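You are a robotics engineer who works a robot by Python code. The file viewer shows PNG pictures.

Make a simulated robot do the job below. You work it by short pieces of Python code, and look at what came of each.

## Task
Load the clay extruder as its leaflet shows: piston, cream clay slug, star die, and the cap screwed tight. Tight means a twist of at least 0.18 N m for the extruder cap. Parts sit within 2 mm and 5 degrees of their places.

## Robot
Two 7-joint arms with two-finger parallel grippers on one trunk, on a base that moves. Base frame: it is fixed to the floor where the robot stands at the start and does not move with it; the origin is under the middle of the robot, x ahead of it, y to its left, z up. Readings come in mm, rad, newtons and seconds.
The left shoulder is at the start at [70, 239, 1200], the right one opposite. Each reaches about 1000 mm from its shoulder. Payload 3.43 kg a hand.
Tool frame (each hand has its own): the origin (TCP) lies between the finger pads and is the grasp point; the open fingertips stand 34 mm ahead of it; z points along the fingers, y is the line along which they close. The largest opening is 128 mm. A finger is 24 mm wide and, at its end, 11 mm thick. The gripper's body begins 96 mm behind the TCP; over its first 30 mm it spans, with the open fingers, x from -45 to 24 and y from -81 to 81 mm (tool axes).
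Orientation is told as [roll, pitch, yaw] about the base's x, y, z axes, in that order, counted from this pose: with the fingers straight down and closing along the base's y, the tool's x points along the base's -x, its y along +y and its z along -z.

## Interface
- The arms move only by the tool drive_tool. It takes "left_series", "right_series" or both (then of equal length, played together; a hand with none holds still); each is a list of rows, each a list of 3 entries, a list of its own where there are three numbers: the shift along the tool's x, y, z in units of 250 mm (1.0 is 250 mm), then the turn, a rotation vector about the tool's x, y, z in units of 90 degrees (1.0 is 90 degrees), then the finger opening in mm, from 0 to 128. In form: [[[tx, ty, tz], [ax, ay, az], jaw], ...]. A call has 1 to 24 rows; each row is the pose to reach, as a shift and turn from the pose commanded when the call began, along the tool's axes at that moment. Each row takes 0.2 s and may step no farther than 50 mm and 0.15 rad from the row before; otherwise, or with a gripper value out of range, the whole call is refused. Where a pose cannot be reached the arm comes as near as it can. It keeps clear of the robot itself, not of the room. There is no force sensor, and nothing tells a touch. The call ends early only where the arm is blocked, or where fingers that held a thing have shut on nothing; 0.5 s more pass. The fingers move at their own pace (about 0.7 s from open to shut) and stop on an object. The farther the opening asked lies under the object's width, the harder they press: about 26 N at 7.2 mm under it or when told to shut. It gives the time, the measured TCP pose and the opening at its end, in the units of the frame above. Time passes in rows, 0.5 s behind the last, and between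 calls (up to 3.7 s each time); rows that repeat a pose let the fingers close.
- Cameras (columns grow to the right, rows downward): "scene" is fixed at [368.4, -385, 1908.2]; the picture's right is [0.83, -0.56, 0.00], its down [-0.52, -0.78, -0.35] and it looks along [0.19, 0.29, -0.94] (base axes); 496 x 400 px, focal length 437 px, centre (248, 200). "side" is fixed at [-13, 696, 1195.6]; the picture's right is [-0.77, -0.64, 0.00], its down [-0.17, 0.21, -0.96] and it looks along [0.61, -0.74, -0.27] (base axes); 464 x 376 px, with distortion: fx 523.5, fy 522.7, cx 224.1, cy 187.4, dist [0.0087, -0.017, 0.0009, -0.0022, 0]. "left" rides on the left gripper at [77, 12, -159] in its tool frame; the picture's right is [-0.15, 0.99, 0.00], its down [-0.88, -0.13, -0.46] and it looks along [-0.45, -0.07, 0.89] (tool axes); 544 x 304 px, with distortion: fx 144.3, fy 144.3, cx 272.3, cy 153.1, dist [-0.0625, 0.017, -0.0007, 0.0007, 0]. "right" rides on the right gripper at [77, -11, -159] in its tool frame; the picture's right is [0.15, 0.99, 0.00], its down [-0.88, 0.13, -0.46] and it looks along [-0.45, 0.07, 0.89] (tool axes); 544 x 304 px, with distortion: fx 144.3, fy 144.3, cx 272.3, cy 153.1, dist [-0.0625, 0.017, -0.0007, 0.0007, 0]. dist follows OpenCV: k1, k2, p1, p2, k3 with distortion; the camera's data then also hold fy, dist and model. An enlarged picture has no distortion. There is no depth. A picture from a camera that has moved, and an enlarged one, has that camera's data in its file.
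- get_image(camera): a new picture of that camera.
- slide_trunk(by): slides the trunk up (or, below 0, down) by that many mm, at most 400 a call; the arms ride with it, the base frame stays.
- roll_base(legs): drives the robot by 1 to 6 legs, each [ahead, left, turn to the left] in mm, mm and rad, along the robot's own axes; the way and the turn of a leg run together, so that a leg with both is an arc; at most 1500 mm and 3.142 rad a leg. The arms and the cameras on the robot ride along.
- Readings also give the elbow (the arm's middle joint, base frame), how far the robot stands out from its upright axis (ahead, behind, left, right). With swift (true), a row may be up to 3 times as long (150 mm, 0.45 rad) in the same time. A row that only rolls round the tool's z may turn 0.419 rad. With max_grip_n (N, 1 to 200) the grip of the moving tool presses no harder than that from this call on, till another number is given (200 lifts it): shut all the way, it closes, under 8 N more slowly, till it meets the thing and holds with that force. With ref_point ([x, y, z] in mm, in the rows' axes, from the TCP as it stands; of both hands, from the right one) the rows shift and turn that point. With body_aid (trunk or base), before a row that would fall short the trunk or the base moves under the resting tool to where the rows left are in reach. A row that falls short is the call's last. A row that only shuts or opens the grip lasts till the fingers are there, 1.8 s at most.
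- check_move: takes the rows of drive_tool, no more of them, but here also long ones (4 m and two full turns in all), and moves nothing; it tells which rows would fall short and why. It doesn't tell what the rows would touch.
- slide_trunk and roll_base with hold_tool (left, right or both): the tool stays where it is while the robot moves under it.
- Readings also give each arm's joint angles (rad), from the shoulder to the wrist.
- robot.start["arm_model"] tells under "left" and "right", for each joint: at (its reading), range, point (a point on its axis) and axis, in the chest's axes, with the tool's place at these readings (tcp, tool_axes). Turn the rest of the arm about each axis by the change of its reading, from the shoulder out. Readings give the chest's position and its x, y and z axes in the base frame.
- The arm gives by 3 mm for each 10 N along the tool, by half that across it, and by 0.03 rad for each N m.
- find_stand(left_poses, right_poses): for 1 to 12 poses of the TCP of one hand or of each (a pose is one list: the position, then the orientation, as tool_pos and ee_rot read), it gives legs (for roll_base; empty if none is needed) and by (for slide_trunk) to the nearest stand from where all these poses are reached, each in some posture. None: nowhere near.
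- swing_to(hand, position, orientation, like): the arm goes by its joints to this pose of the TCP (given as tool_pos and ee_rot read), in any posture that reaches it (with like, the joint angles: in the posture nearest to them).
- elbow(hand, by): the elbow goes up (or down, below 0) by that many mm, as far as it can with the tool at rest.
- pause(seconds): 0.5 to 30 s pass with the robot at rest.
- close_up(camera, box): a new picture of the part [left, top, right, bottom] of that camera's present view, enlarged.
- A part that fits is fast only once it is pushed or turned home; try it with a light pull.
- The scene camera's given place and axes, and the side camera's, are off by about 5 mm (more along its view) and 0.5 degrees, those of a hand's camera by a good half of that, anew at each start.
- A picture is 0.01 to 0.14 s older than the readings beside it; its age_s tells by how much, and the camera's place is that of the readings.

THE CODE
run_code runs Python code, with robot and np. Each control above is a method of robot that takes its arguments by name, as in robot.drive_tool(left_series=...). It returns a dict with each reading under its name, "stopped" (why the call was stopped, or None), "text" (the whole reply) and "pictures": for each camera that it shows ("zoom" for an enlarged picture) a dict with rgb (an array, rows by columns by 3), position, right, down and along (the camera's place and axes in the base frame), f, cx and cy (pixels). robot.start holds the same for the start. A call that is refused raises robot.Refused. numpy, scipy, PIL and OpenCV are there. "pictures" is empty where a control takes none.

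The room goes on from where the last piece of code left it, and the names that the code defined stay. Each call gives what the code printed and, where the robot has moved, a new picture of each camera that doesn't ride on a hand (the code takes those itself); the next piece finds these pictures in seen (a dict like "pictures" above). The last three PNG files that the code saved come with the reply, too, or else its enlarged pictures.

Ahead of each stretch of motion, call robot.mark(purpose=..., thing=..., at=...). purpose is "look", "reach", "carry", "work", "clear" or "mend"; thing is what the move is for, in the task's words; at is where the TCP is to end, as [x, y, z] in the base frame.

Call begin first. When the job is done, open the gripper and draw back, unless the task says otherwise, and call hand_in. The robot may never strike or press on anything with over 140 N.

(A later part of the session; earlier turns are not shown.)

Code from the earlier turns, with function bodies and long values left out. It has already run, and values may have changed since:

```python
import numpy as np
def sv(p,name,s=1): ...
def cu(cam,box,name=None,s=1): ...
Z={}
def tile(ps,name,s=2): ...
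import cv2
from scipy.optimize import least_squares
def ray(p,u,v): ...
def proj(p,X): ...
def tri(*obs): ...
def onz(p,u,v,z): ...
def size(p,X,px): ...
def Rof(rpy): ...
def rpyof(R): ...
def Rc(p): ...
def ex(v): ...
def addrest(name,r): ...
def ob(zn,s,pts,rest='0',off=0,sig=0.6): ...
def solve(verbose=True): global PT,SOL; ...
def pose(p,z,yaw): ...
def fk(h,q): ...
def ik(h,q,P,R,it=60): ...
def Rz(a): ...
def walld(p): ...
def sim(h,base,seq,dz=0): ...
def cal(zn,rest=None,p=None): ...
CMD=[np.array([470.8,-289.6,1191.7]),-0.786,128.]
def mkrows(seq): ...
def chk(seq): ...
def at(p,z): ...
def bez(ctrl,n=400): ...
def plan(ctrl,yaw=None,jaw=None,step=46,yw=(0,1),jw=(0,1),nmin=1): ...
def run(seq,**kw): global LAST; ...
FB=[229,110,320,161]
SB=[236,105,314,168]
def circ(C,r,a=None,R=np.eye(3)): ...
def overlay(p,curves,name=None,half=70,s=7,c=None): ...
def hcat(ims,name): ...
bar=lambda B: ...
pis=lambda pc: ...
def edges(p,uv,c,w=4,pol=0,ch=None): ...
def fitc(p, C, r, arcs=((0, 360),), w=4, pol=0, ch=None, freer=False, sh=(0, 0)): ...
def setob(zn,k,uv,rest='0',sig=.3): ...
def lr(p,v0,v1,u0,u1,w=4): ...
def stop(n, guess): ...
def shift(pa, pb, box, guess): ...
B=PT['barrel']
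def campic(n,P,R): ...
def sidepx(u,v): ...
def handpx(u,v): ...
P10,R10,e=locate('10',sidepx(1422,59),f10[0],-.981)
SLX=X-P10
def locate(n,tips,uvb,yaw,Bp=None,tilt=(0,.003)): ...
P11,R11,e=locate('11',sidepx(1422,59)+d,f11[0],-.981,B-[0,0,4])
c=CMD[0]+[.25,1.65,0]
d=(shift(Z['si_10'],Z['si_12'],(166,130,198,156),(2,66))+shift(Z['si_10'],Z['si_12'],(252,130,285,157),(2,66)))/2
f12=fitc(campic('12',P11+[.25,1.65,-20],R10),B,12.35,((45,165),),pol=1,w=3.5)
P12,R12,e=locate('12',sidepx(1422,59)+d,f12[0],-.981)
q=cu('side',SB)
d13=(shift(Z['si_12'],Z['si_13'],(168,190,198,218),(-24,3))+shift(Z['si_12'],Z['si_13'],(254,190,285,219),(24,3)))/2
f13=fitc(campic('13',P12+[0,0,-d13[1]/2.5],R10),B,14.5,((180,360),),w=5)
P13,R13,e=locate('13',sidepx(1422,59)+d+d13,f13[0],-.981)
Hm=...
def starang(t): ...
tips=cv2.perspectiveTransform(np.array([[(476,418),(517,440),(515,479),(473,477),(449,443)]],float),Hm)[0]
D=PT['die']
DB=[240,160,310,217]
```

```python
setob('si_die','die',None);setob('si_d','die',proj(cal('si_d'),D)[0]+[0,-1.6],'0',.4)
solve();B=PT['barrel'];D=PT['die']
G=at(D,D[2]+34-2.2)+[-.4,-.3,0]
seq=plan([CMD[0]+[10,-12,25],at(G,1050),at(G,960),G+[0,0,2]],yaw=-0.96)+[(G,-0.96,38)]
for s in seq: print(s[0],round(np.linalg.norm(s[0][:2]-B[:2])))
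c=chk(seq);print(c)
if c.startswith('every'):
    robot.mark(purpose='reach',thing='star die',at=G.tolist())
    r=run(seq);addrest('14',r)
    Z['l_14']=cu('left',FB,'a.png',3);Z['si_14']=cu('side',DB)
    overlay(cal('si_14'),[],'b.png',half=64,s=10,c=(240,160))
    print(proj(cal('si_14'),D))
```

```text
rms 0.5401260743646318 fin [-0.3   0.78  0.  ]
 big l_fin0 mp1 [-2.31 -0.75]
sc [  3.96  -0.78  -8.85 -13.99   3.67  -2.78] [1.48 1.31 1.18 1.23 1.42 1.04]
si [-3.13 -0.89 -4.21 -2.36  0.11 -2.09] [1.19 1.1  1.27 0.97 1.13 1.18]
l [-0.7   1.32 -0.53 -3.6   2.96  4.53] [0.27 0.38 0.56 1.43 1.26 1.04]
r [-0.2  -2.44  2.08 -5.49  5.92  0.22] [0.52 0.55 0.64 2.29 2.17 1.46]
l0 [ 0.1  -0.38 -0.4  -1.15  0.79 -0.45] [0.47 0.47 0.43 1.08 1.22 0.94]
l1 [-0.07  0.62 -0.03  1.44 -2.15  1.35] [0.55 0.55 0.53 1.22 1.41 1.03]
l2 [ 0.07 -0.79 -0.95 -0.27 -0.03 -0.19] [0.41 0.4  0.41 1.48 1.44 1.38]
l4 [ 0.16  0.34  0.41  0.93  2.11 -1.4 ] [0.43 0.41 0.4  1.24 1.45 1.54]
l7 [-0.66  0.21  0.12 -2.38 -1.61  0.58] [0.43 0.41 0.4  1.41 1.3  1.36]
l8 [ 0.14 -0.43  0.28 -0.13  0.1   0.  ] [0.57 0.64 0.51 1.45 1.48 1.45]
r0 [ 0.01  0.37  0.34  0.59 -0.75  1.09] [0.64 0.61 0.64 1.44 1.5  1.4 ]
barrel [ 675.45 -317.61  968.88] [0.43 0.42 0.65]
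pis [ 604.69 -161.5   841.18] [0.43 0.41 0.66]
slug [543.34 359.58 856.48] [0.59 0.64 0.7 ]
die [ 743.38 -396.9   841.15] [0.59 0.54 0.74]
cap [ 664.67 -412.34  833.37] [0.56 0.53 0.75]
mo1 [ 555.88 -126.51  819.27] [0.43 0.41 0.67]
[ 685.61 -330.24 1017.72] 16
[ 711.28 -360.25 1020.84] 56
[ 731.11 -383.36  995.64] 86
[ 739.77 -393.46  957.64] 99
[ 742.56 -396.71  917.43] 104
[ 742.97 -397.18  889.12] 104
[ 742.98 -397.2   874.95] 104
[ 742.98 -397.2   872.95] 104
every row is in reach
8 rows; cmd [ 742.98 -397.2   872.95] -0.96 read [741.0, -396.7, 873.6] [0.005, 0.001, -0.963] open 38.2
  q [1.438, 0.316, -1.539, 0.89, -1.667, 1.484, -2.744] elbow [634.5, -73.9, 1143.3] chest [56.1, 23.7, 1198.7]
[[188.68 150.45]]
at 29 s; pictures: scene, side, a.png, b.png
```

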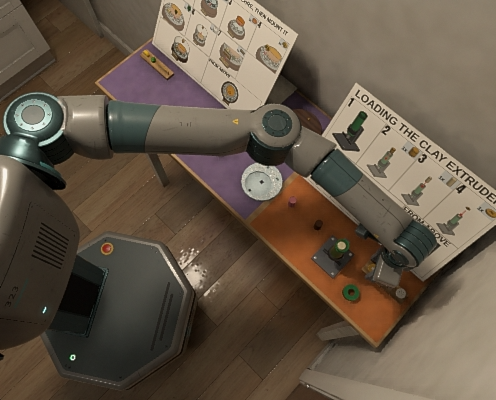

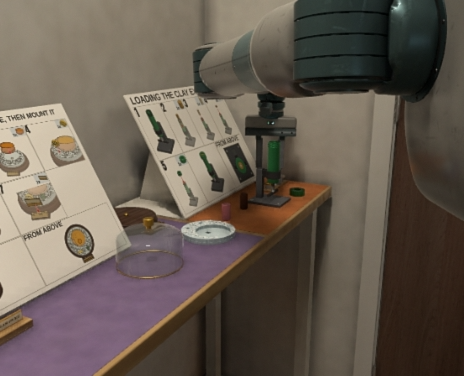

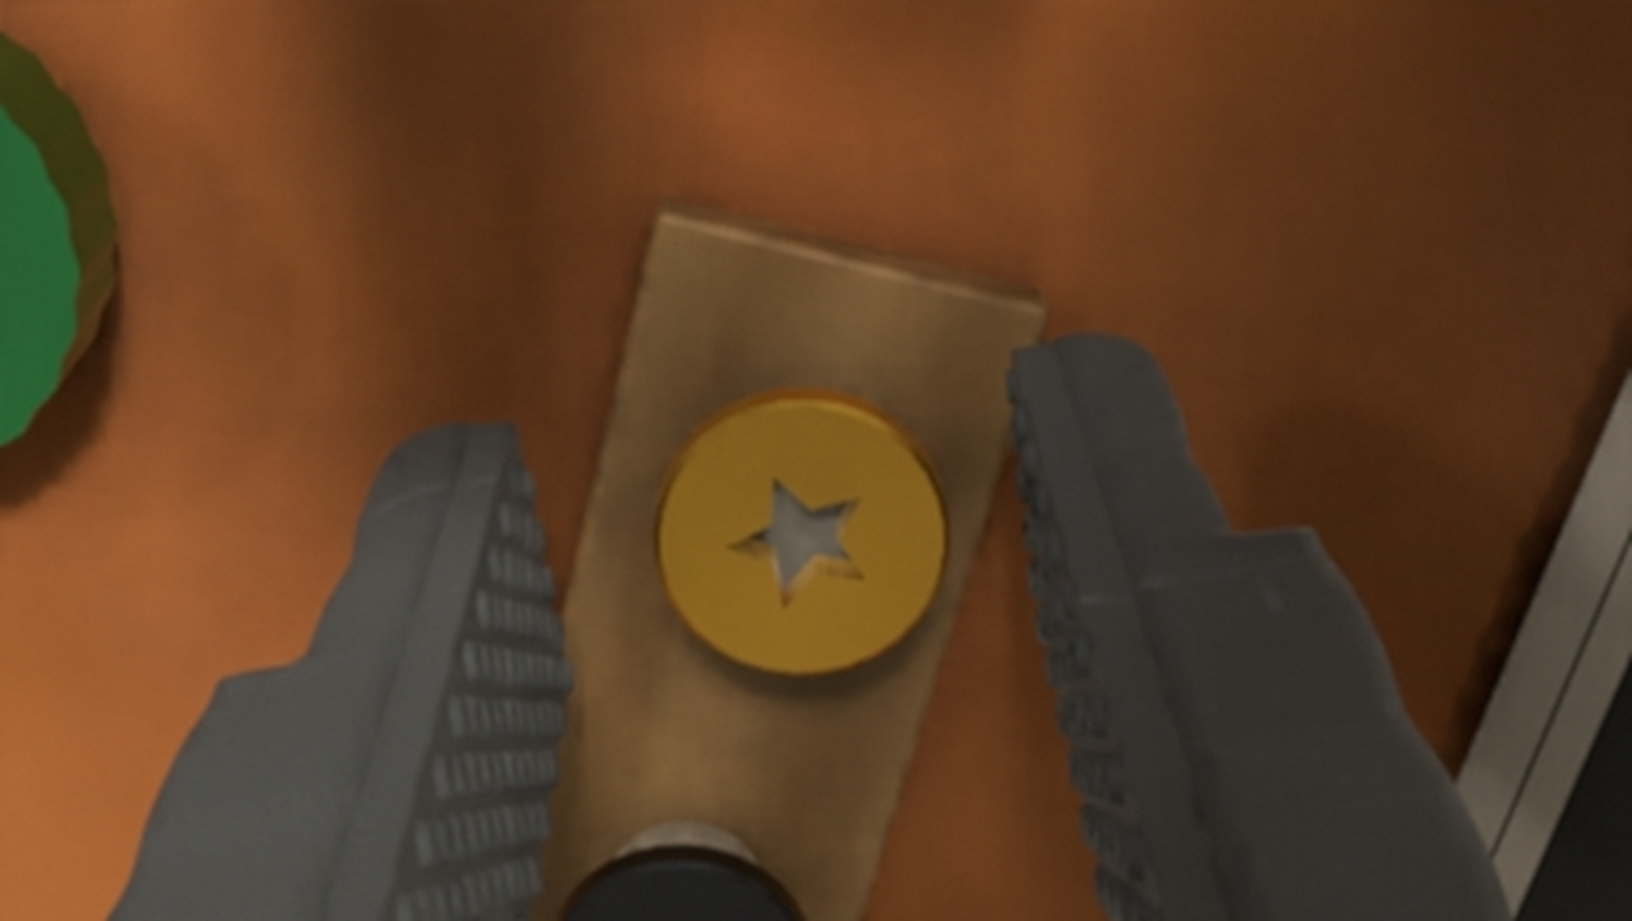

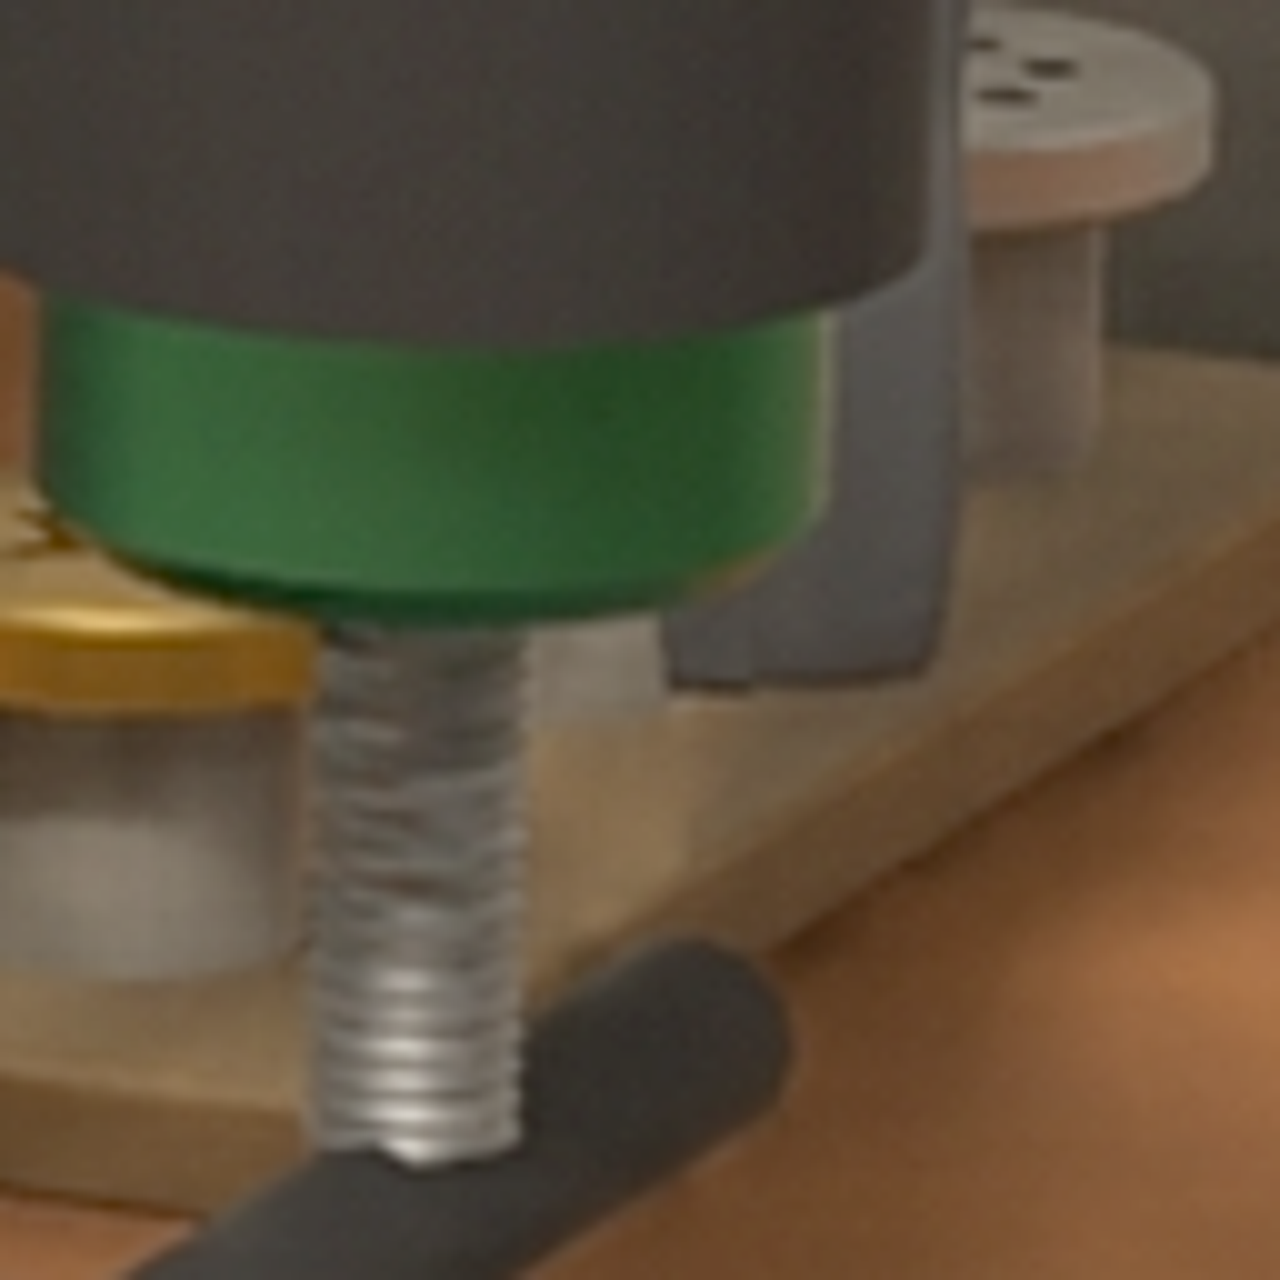

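```python
def locate2(n,tip_tool,tip_uv,uvb,Bp,R):
    m=SOL['ml'];p=Z['l_'+n];ps=cal('si_'+n)
    def f(P):
        c=(R@m[1]).T@(Bp-P-R@m[0])
        return np.r_[c[0]/c[2]*p['f']+p['cx']-uvb[0],c[1]/c[2]*p['f']+p['cy']-uvb[1],proj(ps,P+R@np.array(tip_tool))[0]-tip_uv]
    s=least_squares(f,at(Bp,Bp[2]+40));return s.x,s.fun
R14=Rof([.004,.002,-.962])
P14,e=locate2('14',[11.7,-19.1-.78,34],np.array([176+66.8,96+69.3]),np.array([801.5,538])/3,D,R14)
print(P14-D,e,'die in tool',R14.T@(D-P14),'err',P14-CMD[0])
pp=campic('14',P14,R14);print(fitc(pp,D-[0,0,.4],11.85,((180,360),),w=3,freer=True,pol=-1,ch=[1,0,-1]))
print('star',starang([onz(pp,u/3,v/3,D[2]) for u,v in[(776,477),(862,498),(866,579),(784,609),(724,547)]]))
hcat([overlay(pp,[circ(D,11.45),circ(D-[0,0,3.6],11.85)],half=60,s=8),overlay(cal('si_14'),[circ(D-[0,0,.4],11.85),circ(D-[0,0,3.6],11.85),np.array([P14+R14@[11.7,y,34] for y in np.arange(-30,10,.5)])],half=60,s=8,c=(215,155))],'a.png')
```

```text
[-1.59 -0.33 31.84] [ 0.06 -0.01 -0.1   0.  ] die in tool [-0.7   1.37 31.85] err [-1.19 -0.03  0.04]
(array([267.23, 181.  ]), np.float64(11.729452422896463), 0.2989190484085606, array([0.02, 2.28]))
star -6.212618515966323
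at 29 s; pictures: a.png
```

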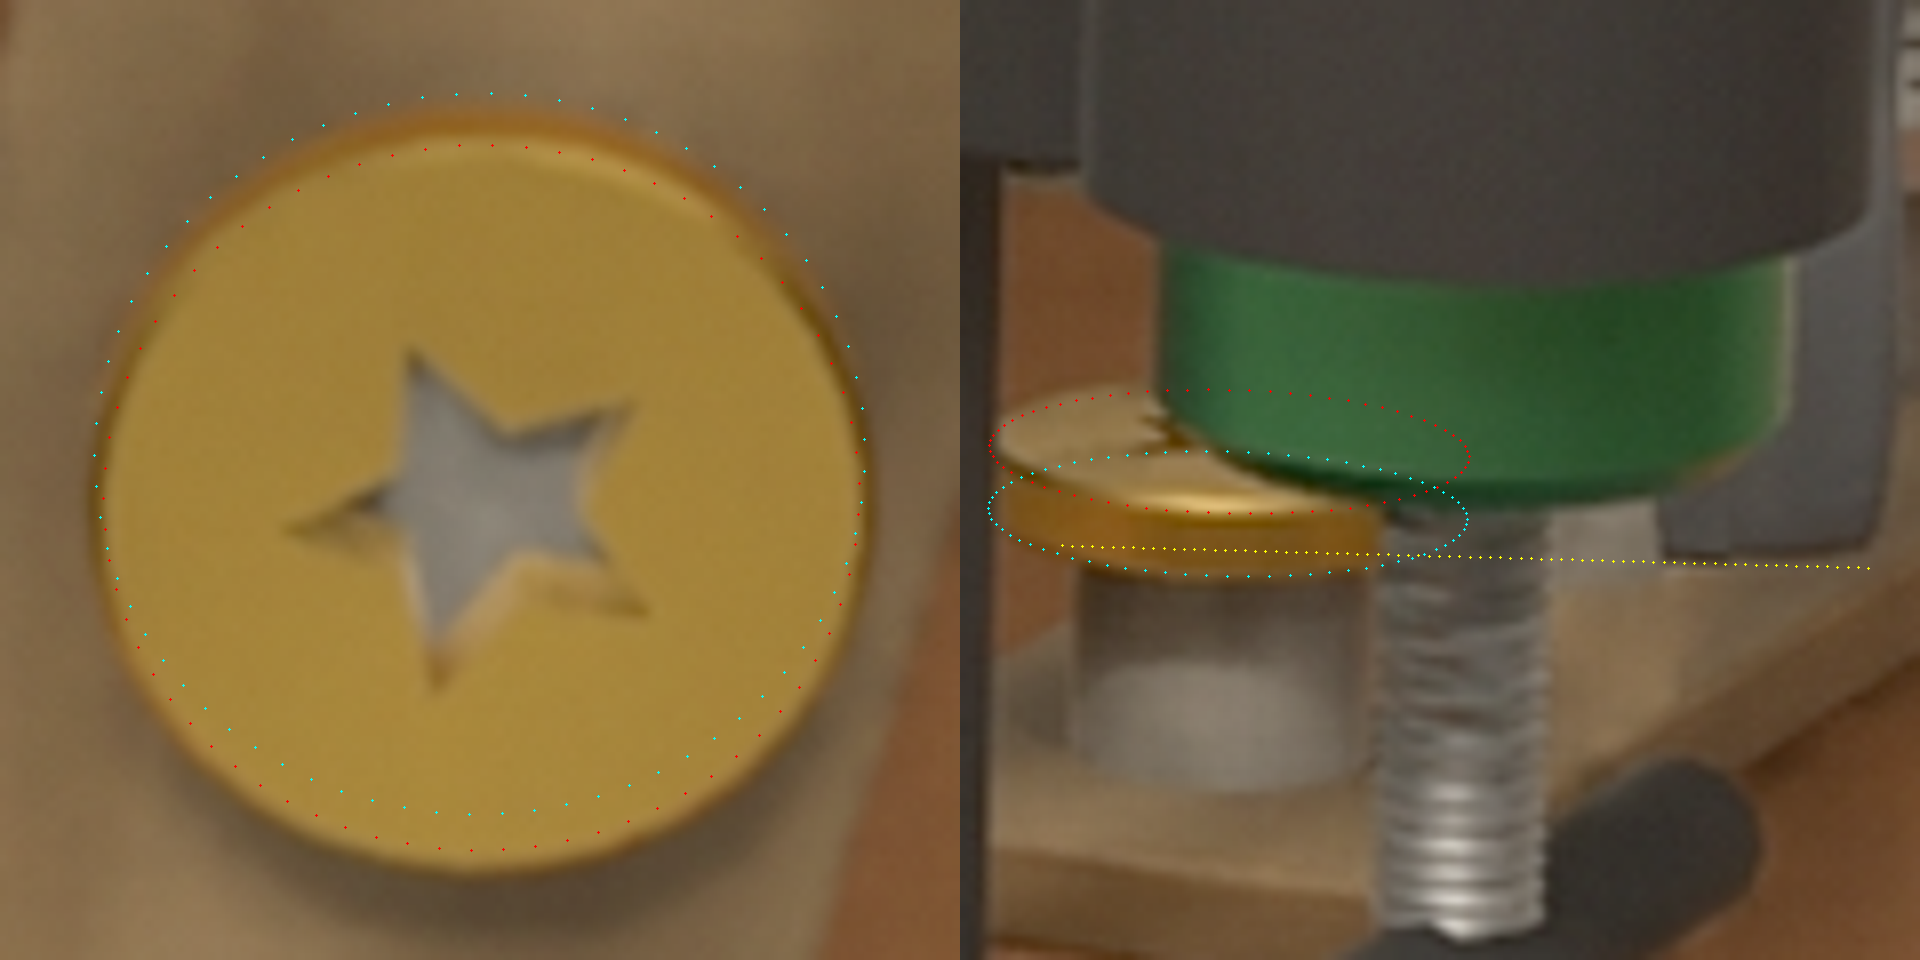

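```python
r=run([(CMD[0],CMD[1],0)],max_grip_n=10);addrest('15',r)
Z['l_15']=cu('left',FB);Z['si_15']=cu('side',DB)
hcat([overlay(Z['l_15'],[],half=80,s=6,c=(262,175)),overlay(cal('si_15'),[circ(D-[0,0,.4],11.85),circ(D-[0,0,3.6],11.85),np.array([P14+R14@[11.7,y,34] for y in np.arange(-30,10,.5)])],half=60,s=8,c=(215,155))],'a.png')
```

```text
1 rows; cmd [ 742.98 -397.2   872.95] -0.96 read [741.3, -396.5, 873.4] [-0.001, 0.004, -0.958] open 22.7
  q [1.436, 0.318, -1.538, 0.888, -1.663, 1.484, -2.742] elbow [635.7, -71.6, 1144.9] chest [56.1, 23.7, 1198.7]
at 30 s; pictures: scene, side, a.png
```

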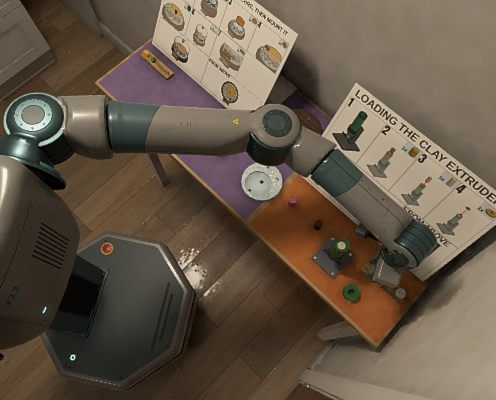

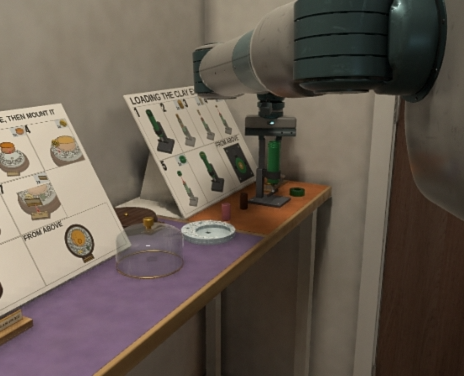

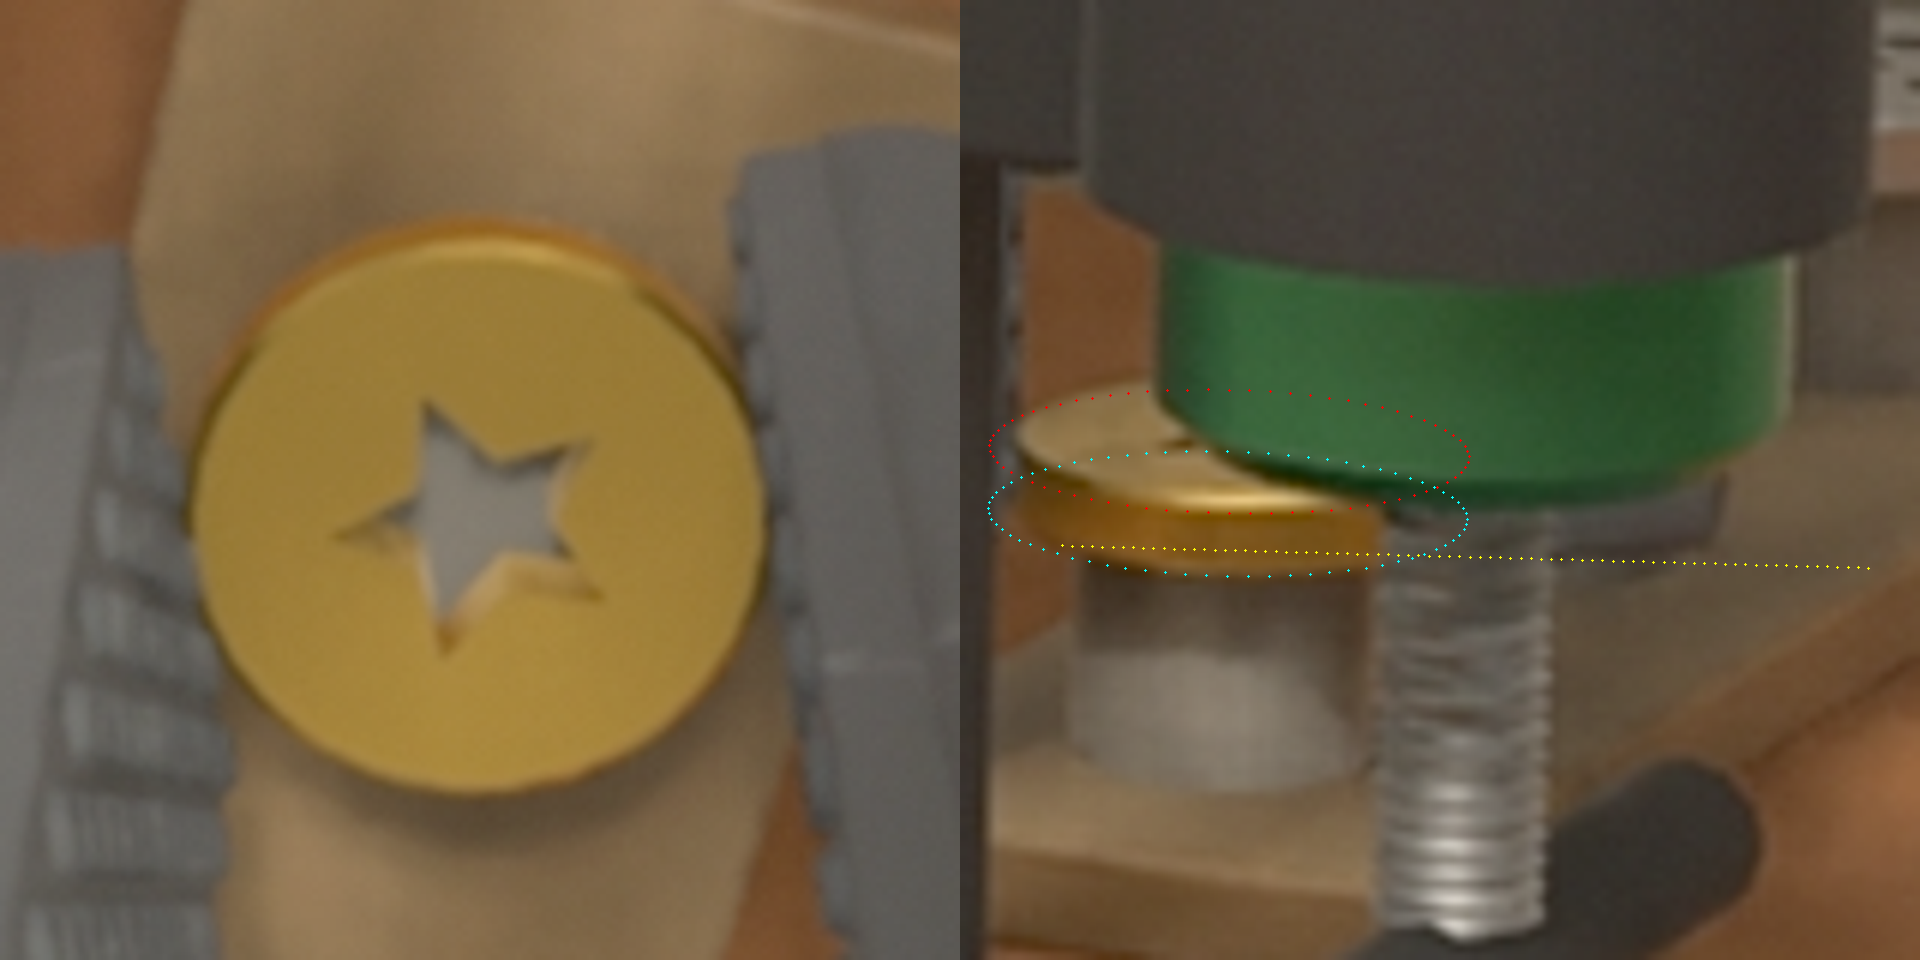

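```python
H=at(B,B[2]+35.9+2.8)+[-.9,.45,0]
seq=[(CMD[0]+[0,0,5],CMD[1],0)]+plan([at(CMD[0],990),at(CMD[0],1060),at(H,1065),H+[0,0,2.5]],yaw=-0.98,step=34)+[(H,-.98,0)]
for s in seq: print(s[0],round(np.linalg.norm(s[0][:2]-B[:2])))
c=chk(seq);print(c)
if c.startswith('every'):
    robot.mark(purpose='carry',thing='star die',at=at(B,B[2]+34.3).tolist())
    r=run(seq);stop('16',None)
    hcat([overlay(Z['l_16'],[],half=80,s=6,c=(262,175)),overlay(Z['si_16'],[],half=60,s=8,c=(227,210))],'a.png')
```

```text
[ 742.98 -397.2   877.95] 104
[ 742.97 -397.18  888.06] 104
[ 742.7  -396.87  918.28] 104
[ 741.56 -395.53  948.44] 102
[ 738.57 -392.03  978.28] 98
[ 732.2  -384.58 1006.79] 88
[ 720.34 -370.72 1030.62] 70
[ 702.67 -350.05 1042.84] 42
[ 683.83 -328.02 1036.89] 13
[ 675.57 -318.36 1020.5 ] 1
[ 674.55 -317.16 1010.08] 1
[ 674.55 -317.16 1007.58] 1
every row is in reach
12 rows; cmd [ 674.55 -317.16 1007.58] -0.98 read [673.9, -317.5, 1009.9] [0.002, 0.004, -0.975] open 22.7
  q [1.593, 0.567, -1.473, 1.48, -1.564, 1.682, -2.416] elbow [685.4, 22.3, 1208.2] chest [56.1, 24.2, 1198.7]
at 33 s; pictures: scene, side, a.png
```

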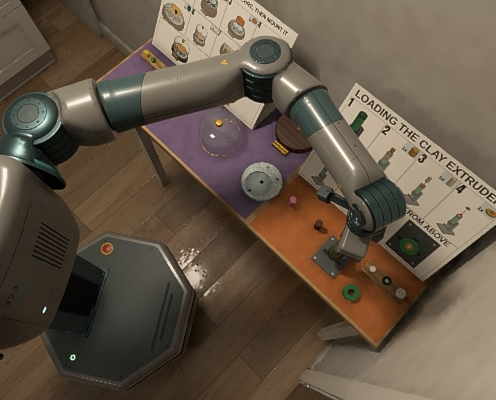

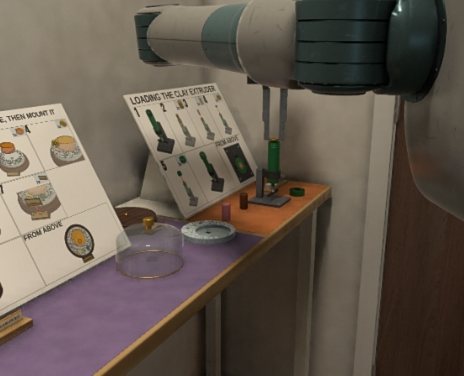

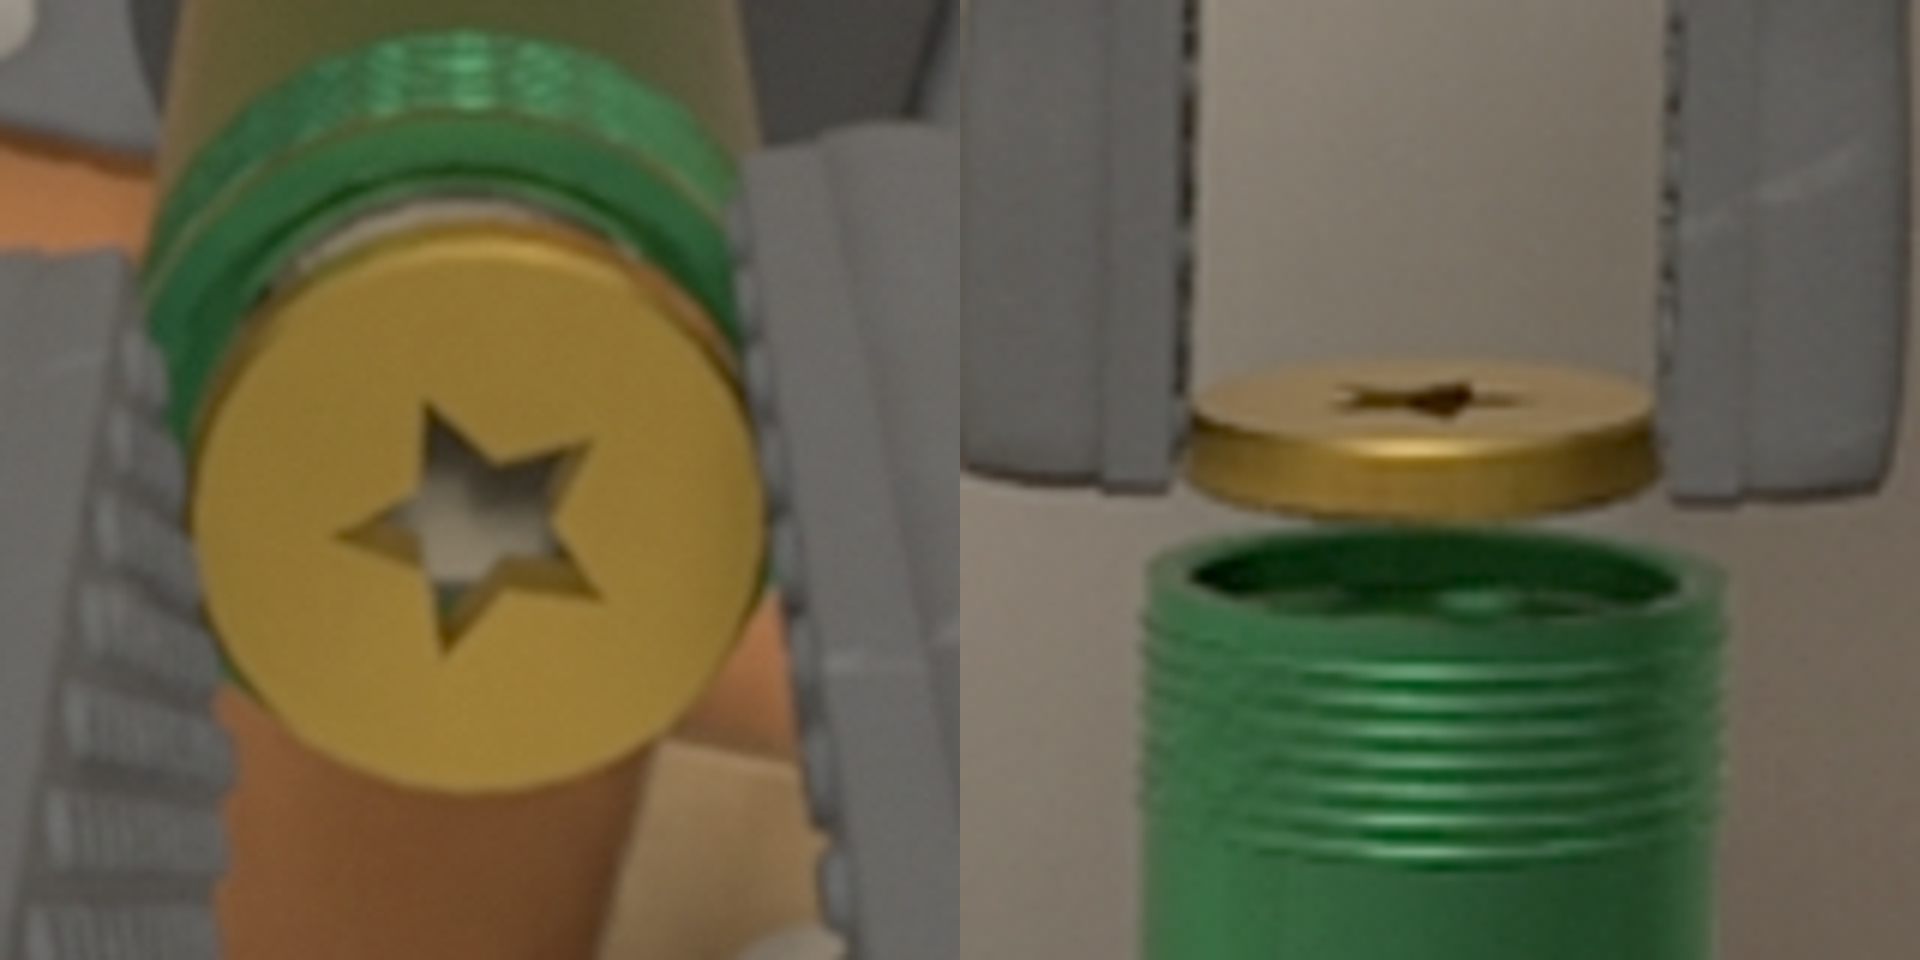

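```python
hp=lambda u,v:np.array([182+u/6,95+v/6])
ps=cal('si_13');print(proj(ps,B),fitc(ps,B,14.1,((20,160),),w=2.5,pol=-1,ch=[-1,1,0]),lr(Z['si_13'],222,225,190,263,w=2),lr(Z['si_13'],262,280,189,261),proj(ps,B-[0,0,19.5]))
pp=cal('l_16');top=proj(pp,circ(B,12.35));top=top[np.argmin(top[:,1])]
f16=fitc(pp,B,12.35,((45,150),),pol=1,w=2,sh=(hp(462,163)[0]-proj(pp,B)[0,0],hp(462,163)[1]-top[1]));print(f16)
T16=sidepx(1421,501.5)
P16,R16,e=locate('16',T16,f16[0],-.978);print(P16-B,e,'err',P16-CMD[0])
pp=campic('16',P16,R16)
X,e=tri((pp,*hp(478,523)),(cal('si_16'),*sidepx(1426,401)));print('die top - barrel',X-B,e,R16.T@(X-P16))
print(fitc(pp,X-[0,0,.4],11.75,((200,340),),w=3,freer=True),fitc(pp,X-[0,0,3.4],11.75,((50,130),),w=2,pol=-1,ch=[1,0,-1]),lr(Z['si_16'],206,208,195.5,254.5,w=1.5))
hcat([overlay(pp,[circ(B,14.5),circ(B,12.35),circ(X-[0,0,.4],11.75),circ(X-[0,0,3.4],11.75)],half=80,s=6),overlay(cal('si_16'),[circ(B,14.5),circ(B,12.35),circ(X-[0,0,.4],11.75),circ(X-[0,0,3.4],11.75)],half=48,s=10)],'b.png')
```

```text
[[226.68 222.55]] (array([227.15, 221.69]), np.float64(14.09999995145581), 0.10118045113854866, array([ 0.47, -0.87])) ([np.float64(190.1), np.float64(263.0)], np.float64(226.55), np.float64(72.9)) ([np.float64(189.5), np.float64(260.5)], np.float64(225.0), np.float64(71.0)) [[225.33 270.61]]
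(array([259.02, 169.28]), np.float64(12.35000180503069), 0.38543892805101704, array([ 0.89, -2.01]))
[ 0.09  1.2  40.27] [-0.25  0.04  0.39 -0.01] err [0.99 0.75 1.57]
die top - barrel [0.6  0.47 9.04] [0.06, 0.06] [-0.98  0.02 31.22]
(array([261.89, 184.44]), np.float64(11.358142527322517), 0.46599688737121137, array([-0.  ,  2.93])) (array([262.71, 177.01]), np.float64(11.74999992388212), 0.16483428865513622, array([0.87, 0.06])) ([np.float64(195.1), np.float64(254.45)], np.float64(224.77499999999998), np.float64(59.349999999999994))
at 33 s; pictures: b.png
```

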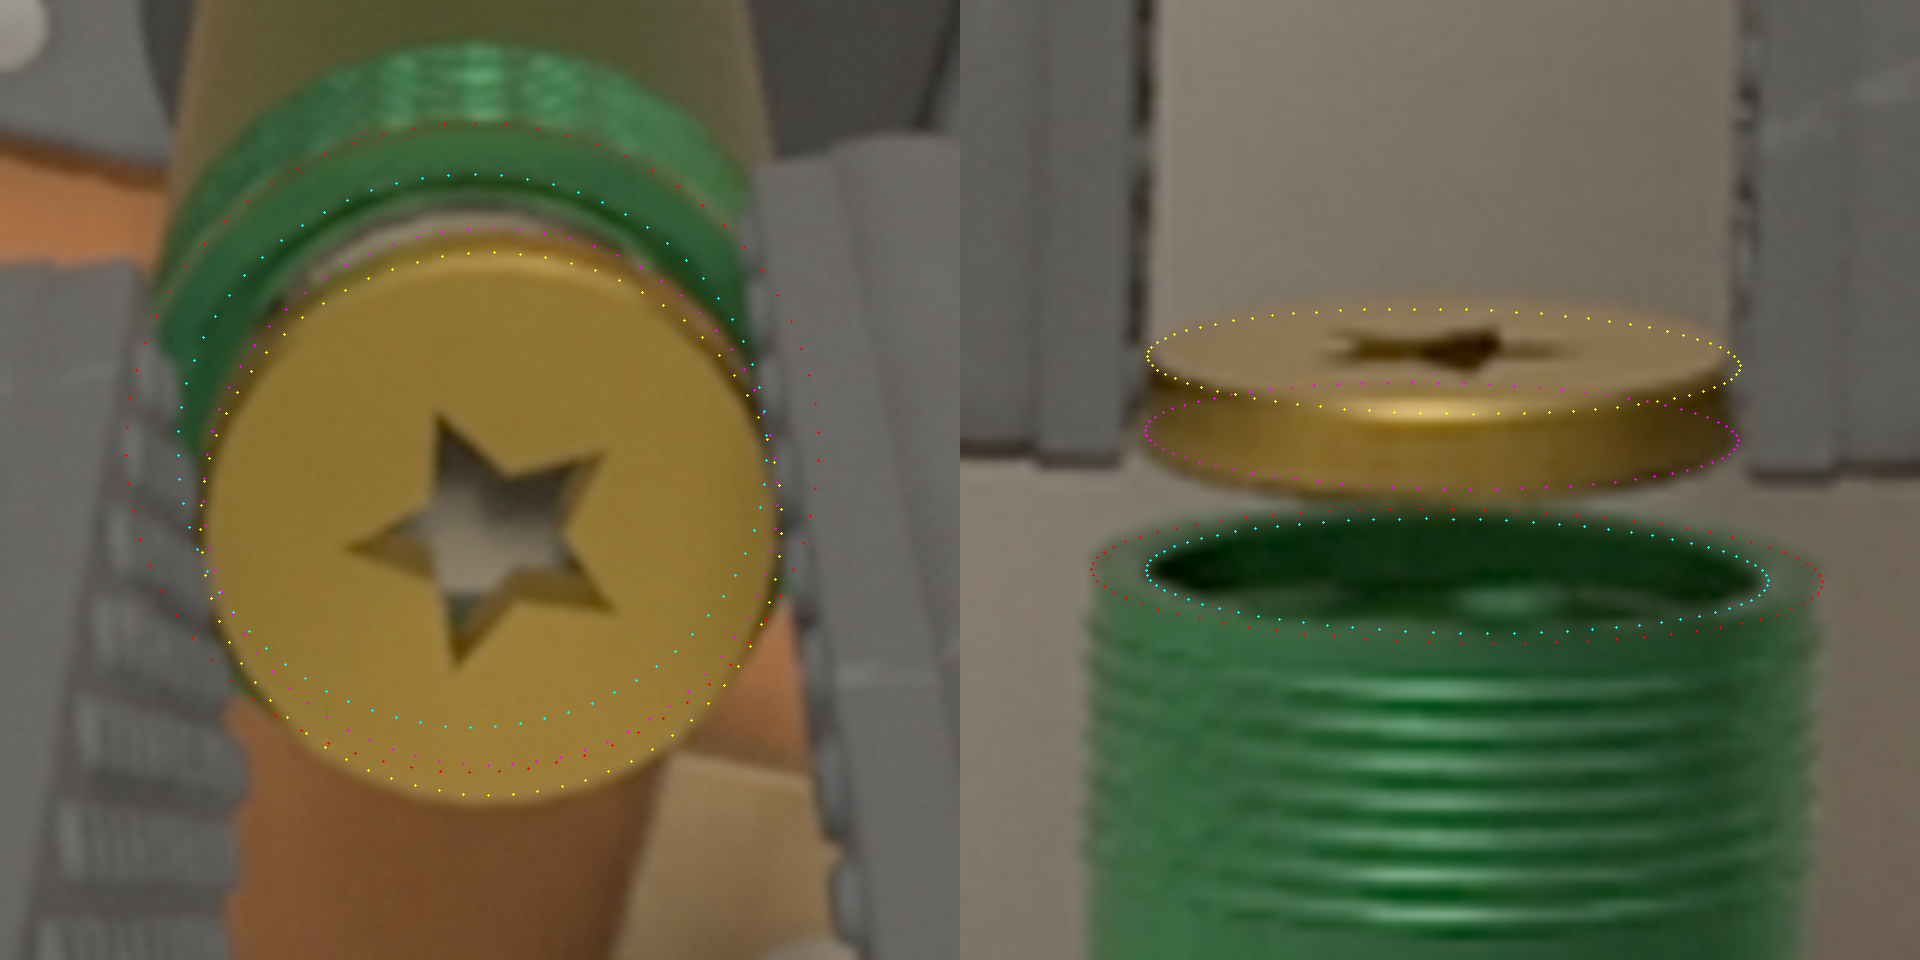

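```python
DX=X-P16+[.1,-.12,0]
def diestop(n,Pg):
    stop(n,None)
    g=proj(cal('si_'+n),Pg+R16@[11.7,0,34])[0]-T16
    d=(shift(Z['si_16'],Z['si_'+n],(162,180,192,213),g)+shift(Z['si_16'],Z['si_'+n],(258,180,290,214),g))/2
    pg=campic(n,Pg,R16);g2=proj(pg,B)[0]-f16[0]
    d2=shift(Z['l_16'],Z['l_'+n],(222,98,296,122),g2)
    sc=lambda P:14.5*863/np.linalg.norm(P+R16@SOL['ml'][0]-B)
    uv=f16[0]+d2+[0,(sc(Pg)-sc(P16))*.93]
    ff=fitc(pg,B,12.35,((45,150),),pol=1,w=1.5,sh=uv-proj(pg,B)[0])
    P,R,e=locate(n,T16+d,(uv+ff[0])/2,-.978)
    print('rim px',uv,ff[0],'die slip px',shift(Z['l_16'],Z['l_'+n],(232,158,290,208),(0,0)))
    print('tcp-B',P-B,e,'err',P-CMD[0],'die bottom off',P+DX-B-[0,0,4])
    hcat([overlay(campic(n,P,R),[circ(B,12.35)],half=80,s=6,c=(262,175)),overlay(Z['si_'+n],[],half=60,s=8,c=(227,210))],'a.png')
    return P
c=CMD[0]+[-.35,-.17,0]
r=run([(c+[0,0,-z],CMD[1],0) for z in(1.7,2.7)])
P17=diestop('17',P16+[-.5,-.3,-3.2])
```

```text
2 rows; cmd [ 674.2  -317.33 1004.88] -0.98 read [673.0, -315.8, 1005.4] [0.002, 0.004, -0.975] open 22.7
  q [1.588, 0.569, -1.475, 1.485, -1.567, 1.677, -2.414] elbow [684.0, 27.0, 1212.1] chest [56.1, 24.2, 1198.7]
rim px [260.59 176.55] [261.04 175.96] die slip px [ 0.23 -0.17]
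tcp-B [-0.63  1.45 36.9 ] [ 0.15 -0.03 -0.24  0.01] err [0.62 1.17 0.9 ] die bottom off [-0.02  0.6   1.67]
at 34 s; pictures: scene, side, a.png
```

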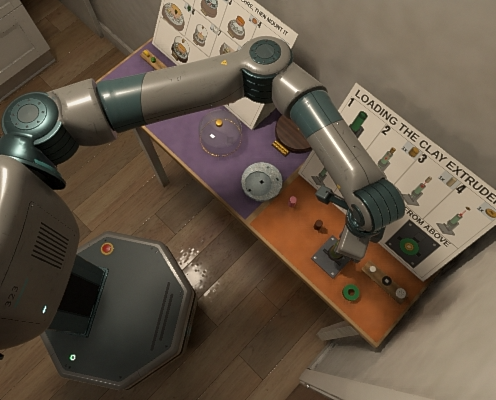

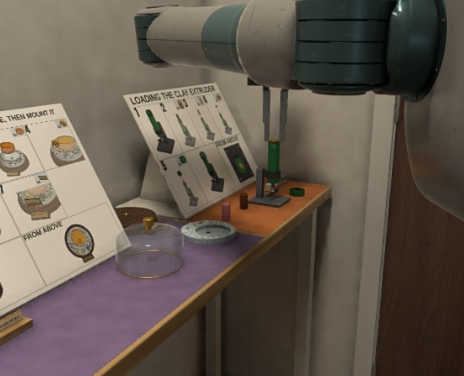

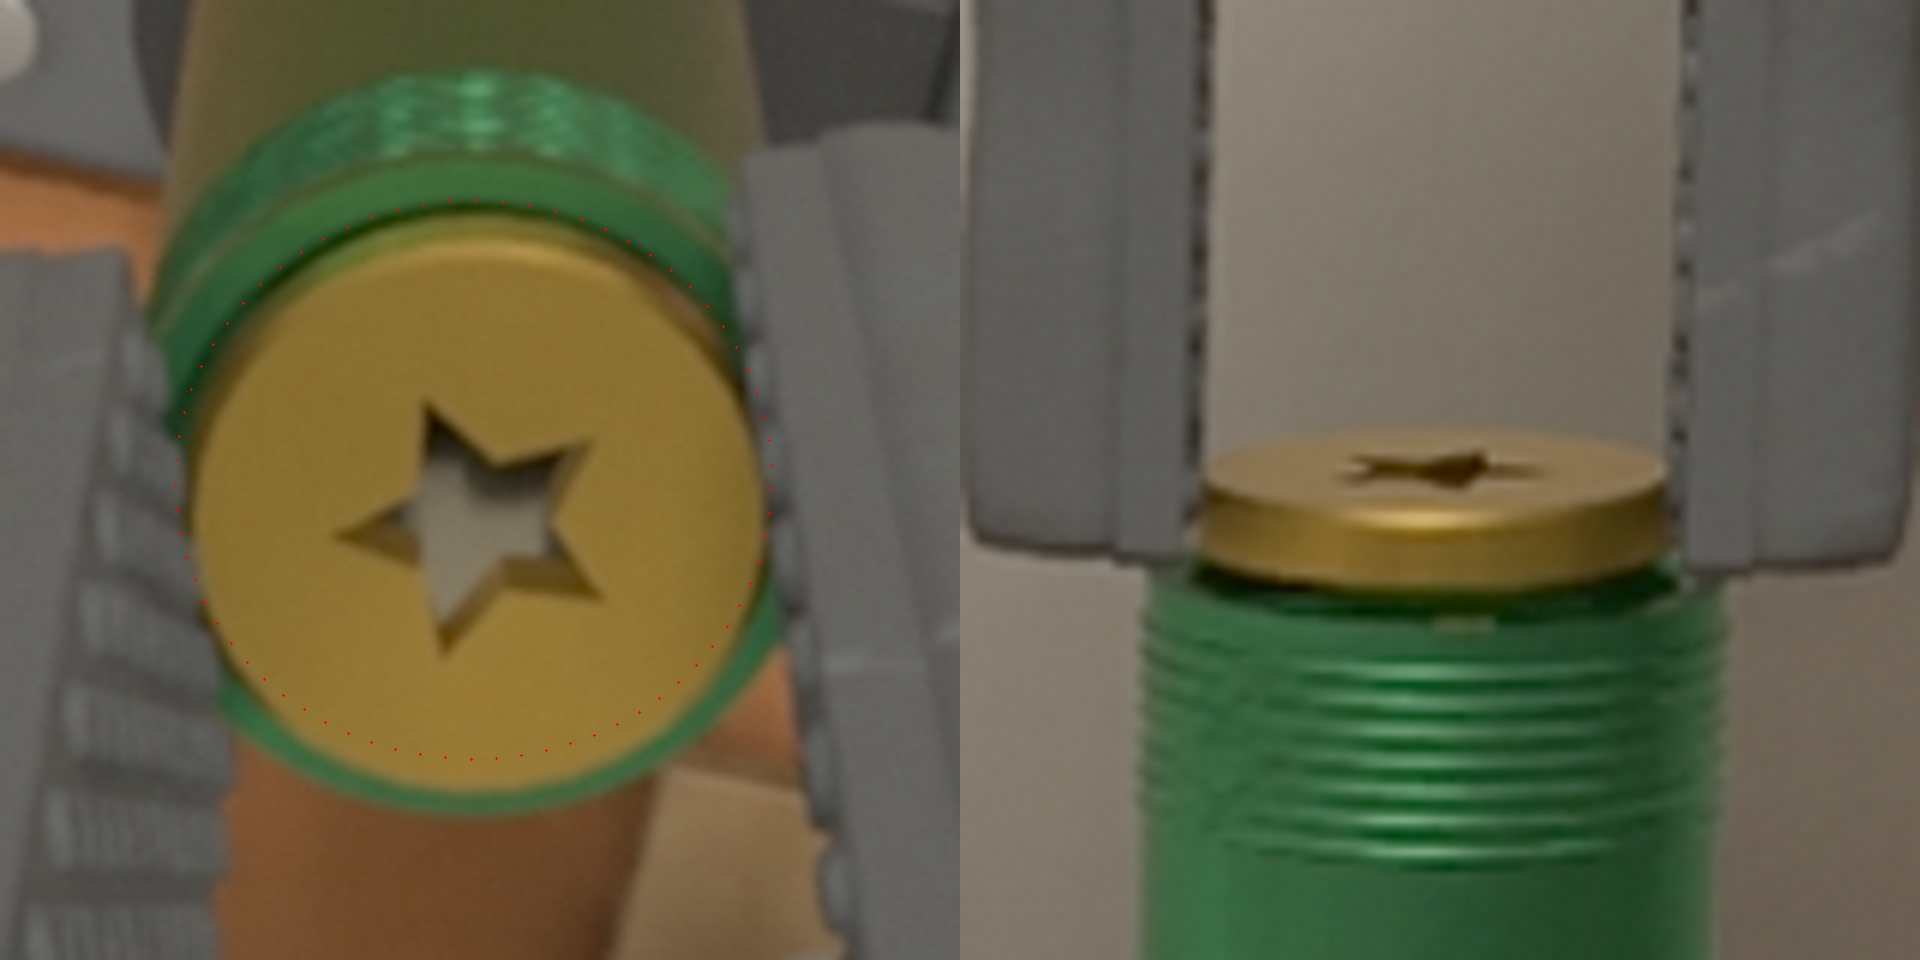

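```python
def cross(n,P):
    pg=campic(n,P,R16);Bt=B+[0,0,.15]
    fo=fitc(pg,Bt-[0,0,.3],14.45,((215,330),),w=2,pol=-1,ch=[-1,1,0]);fi=fitc(pg,Bt,12.35,((45,150),),pol=1,w=1.5)
    Xd=P+DX
    fd=fitc(pg,Xd-[0,0,.4],11.8,((215,330),),w=2,pol=-1,ch=[1,-.5,0]);fn=fitc(pg,Xd-[0,0,3.6],11.8,((50,130),),w=2,pol=-1,ch=[1,0,0])
    for nm,f,z in(('rim far',fo,Bt[2]-.3),('rim near',fi,Bt[2]),('die far',fd,Xd[2]-.4),('die near',fn,Xd[2]-3.6)):
        print(nm,(R16.T@(onz(pg,*f[0],z)-B))[:2],round(f[2],2))
cross('17',P17)
```

```text
rim far [-0.57 -0.1 ] 0.46
rim near [0.14 0.04] 0.27
die far [0.34 0.19] 0.2
die near [0.6  0.25] 0.09
at 34 s; pictures: none, as the robot has not moved
```

```python
c=CMD[0]+[.08,-.55,0]
r=run([(c+[0,0,-z],CMD[1],0) for z in(.5,1.2,2.3)])
P18=diestop('18',P17+[.08,-.55,-2.3]);cross('18',P18)
```

```text
3 rows; cmd [ 674.28 -317.88 1002.58] -0.98 read [674.2, -316.7, 1003.9] [0.002, 0.004, -0.975] open 22.7
  q [1.585, 0.567, -1.477, 1.482, -1.569, 1.674, -2.416] elbow [685.2, 24.2, 1207.5] chest [56.1, 24.1, 1198.7]
rim px [261.24 174.94] [260.91 174.63] die slip px [ 0.39 -0.51]
tcp-B [-0.23  0.46 35.18] [ 0.19 -0.03 -0.3   0.01] err [0.94 0.73 1.48] die bottom off [ 0.38 -0.38 -0.04]
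rim far [-0.62 -0.09] 0.3
rim near [ 0.1  -0.07] 0.37
die far [-0.68 -0.01] 0.21
die near [-0.35 -0.03] 0.19
at 35 s; pictures: scene, side, a.png
```

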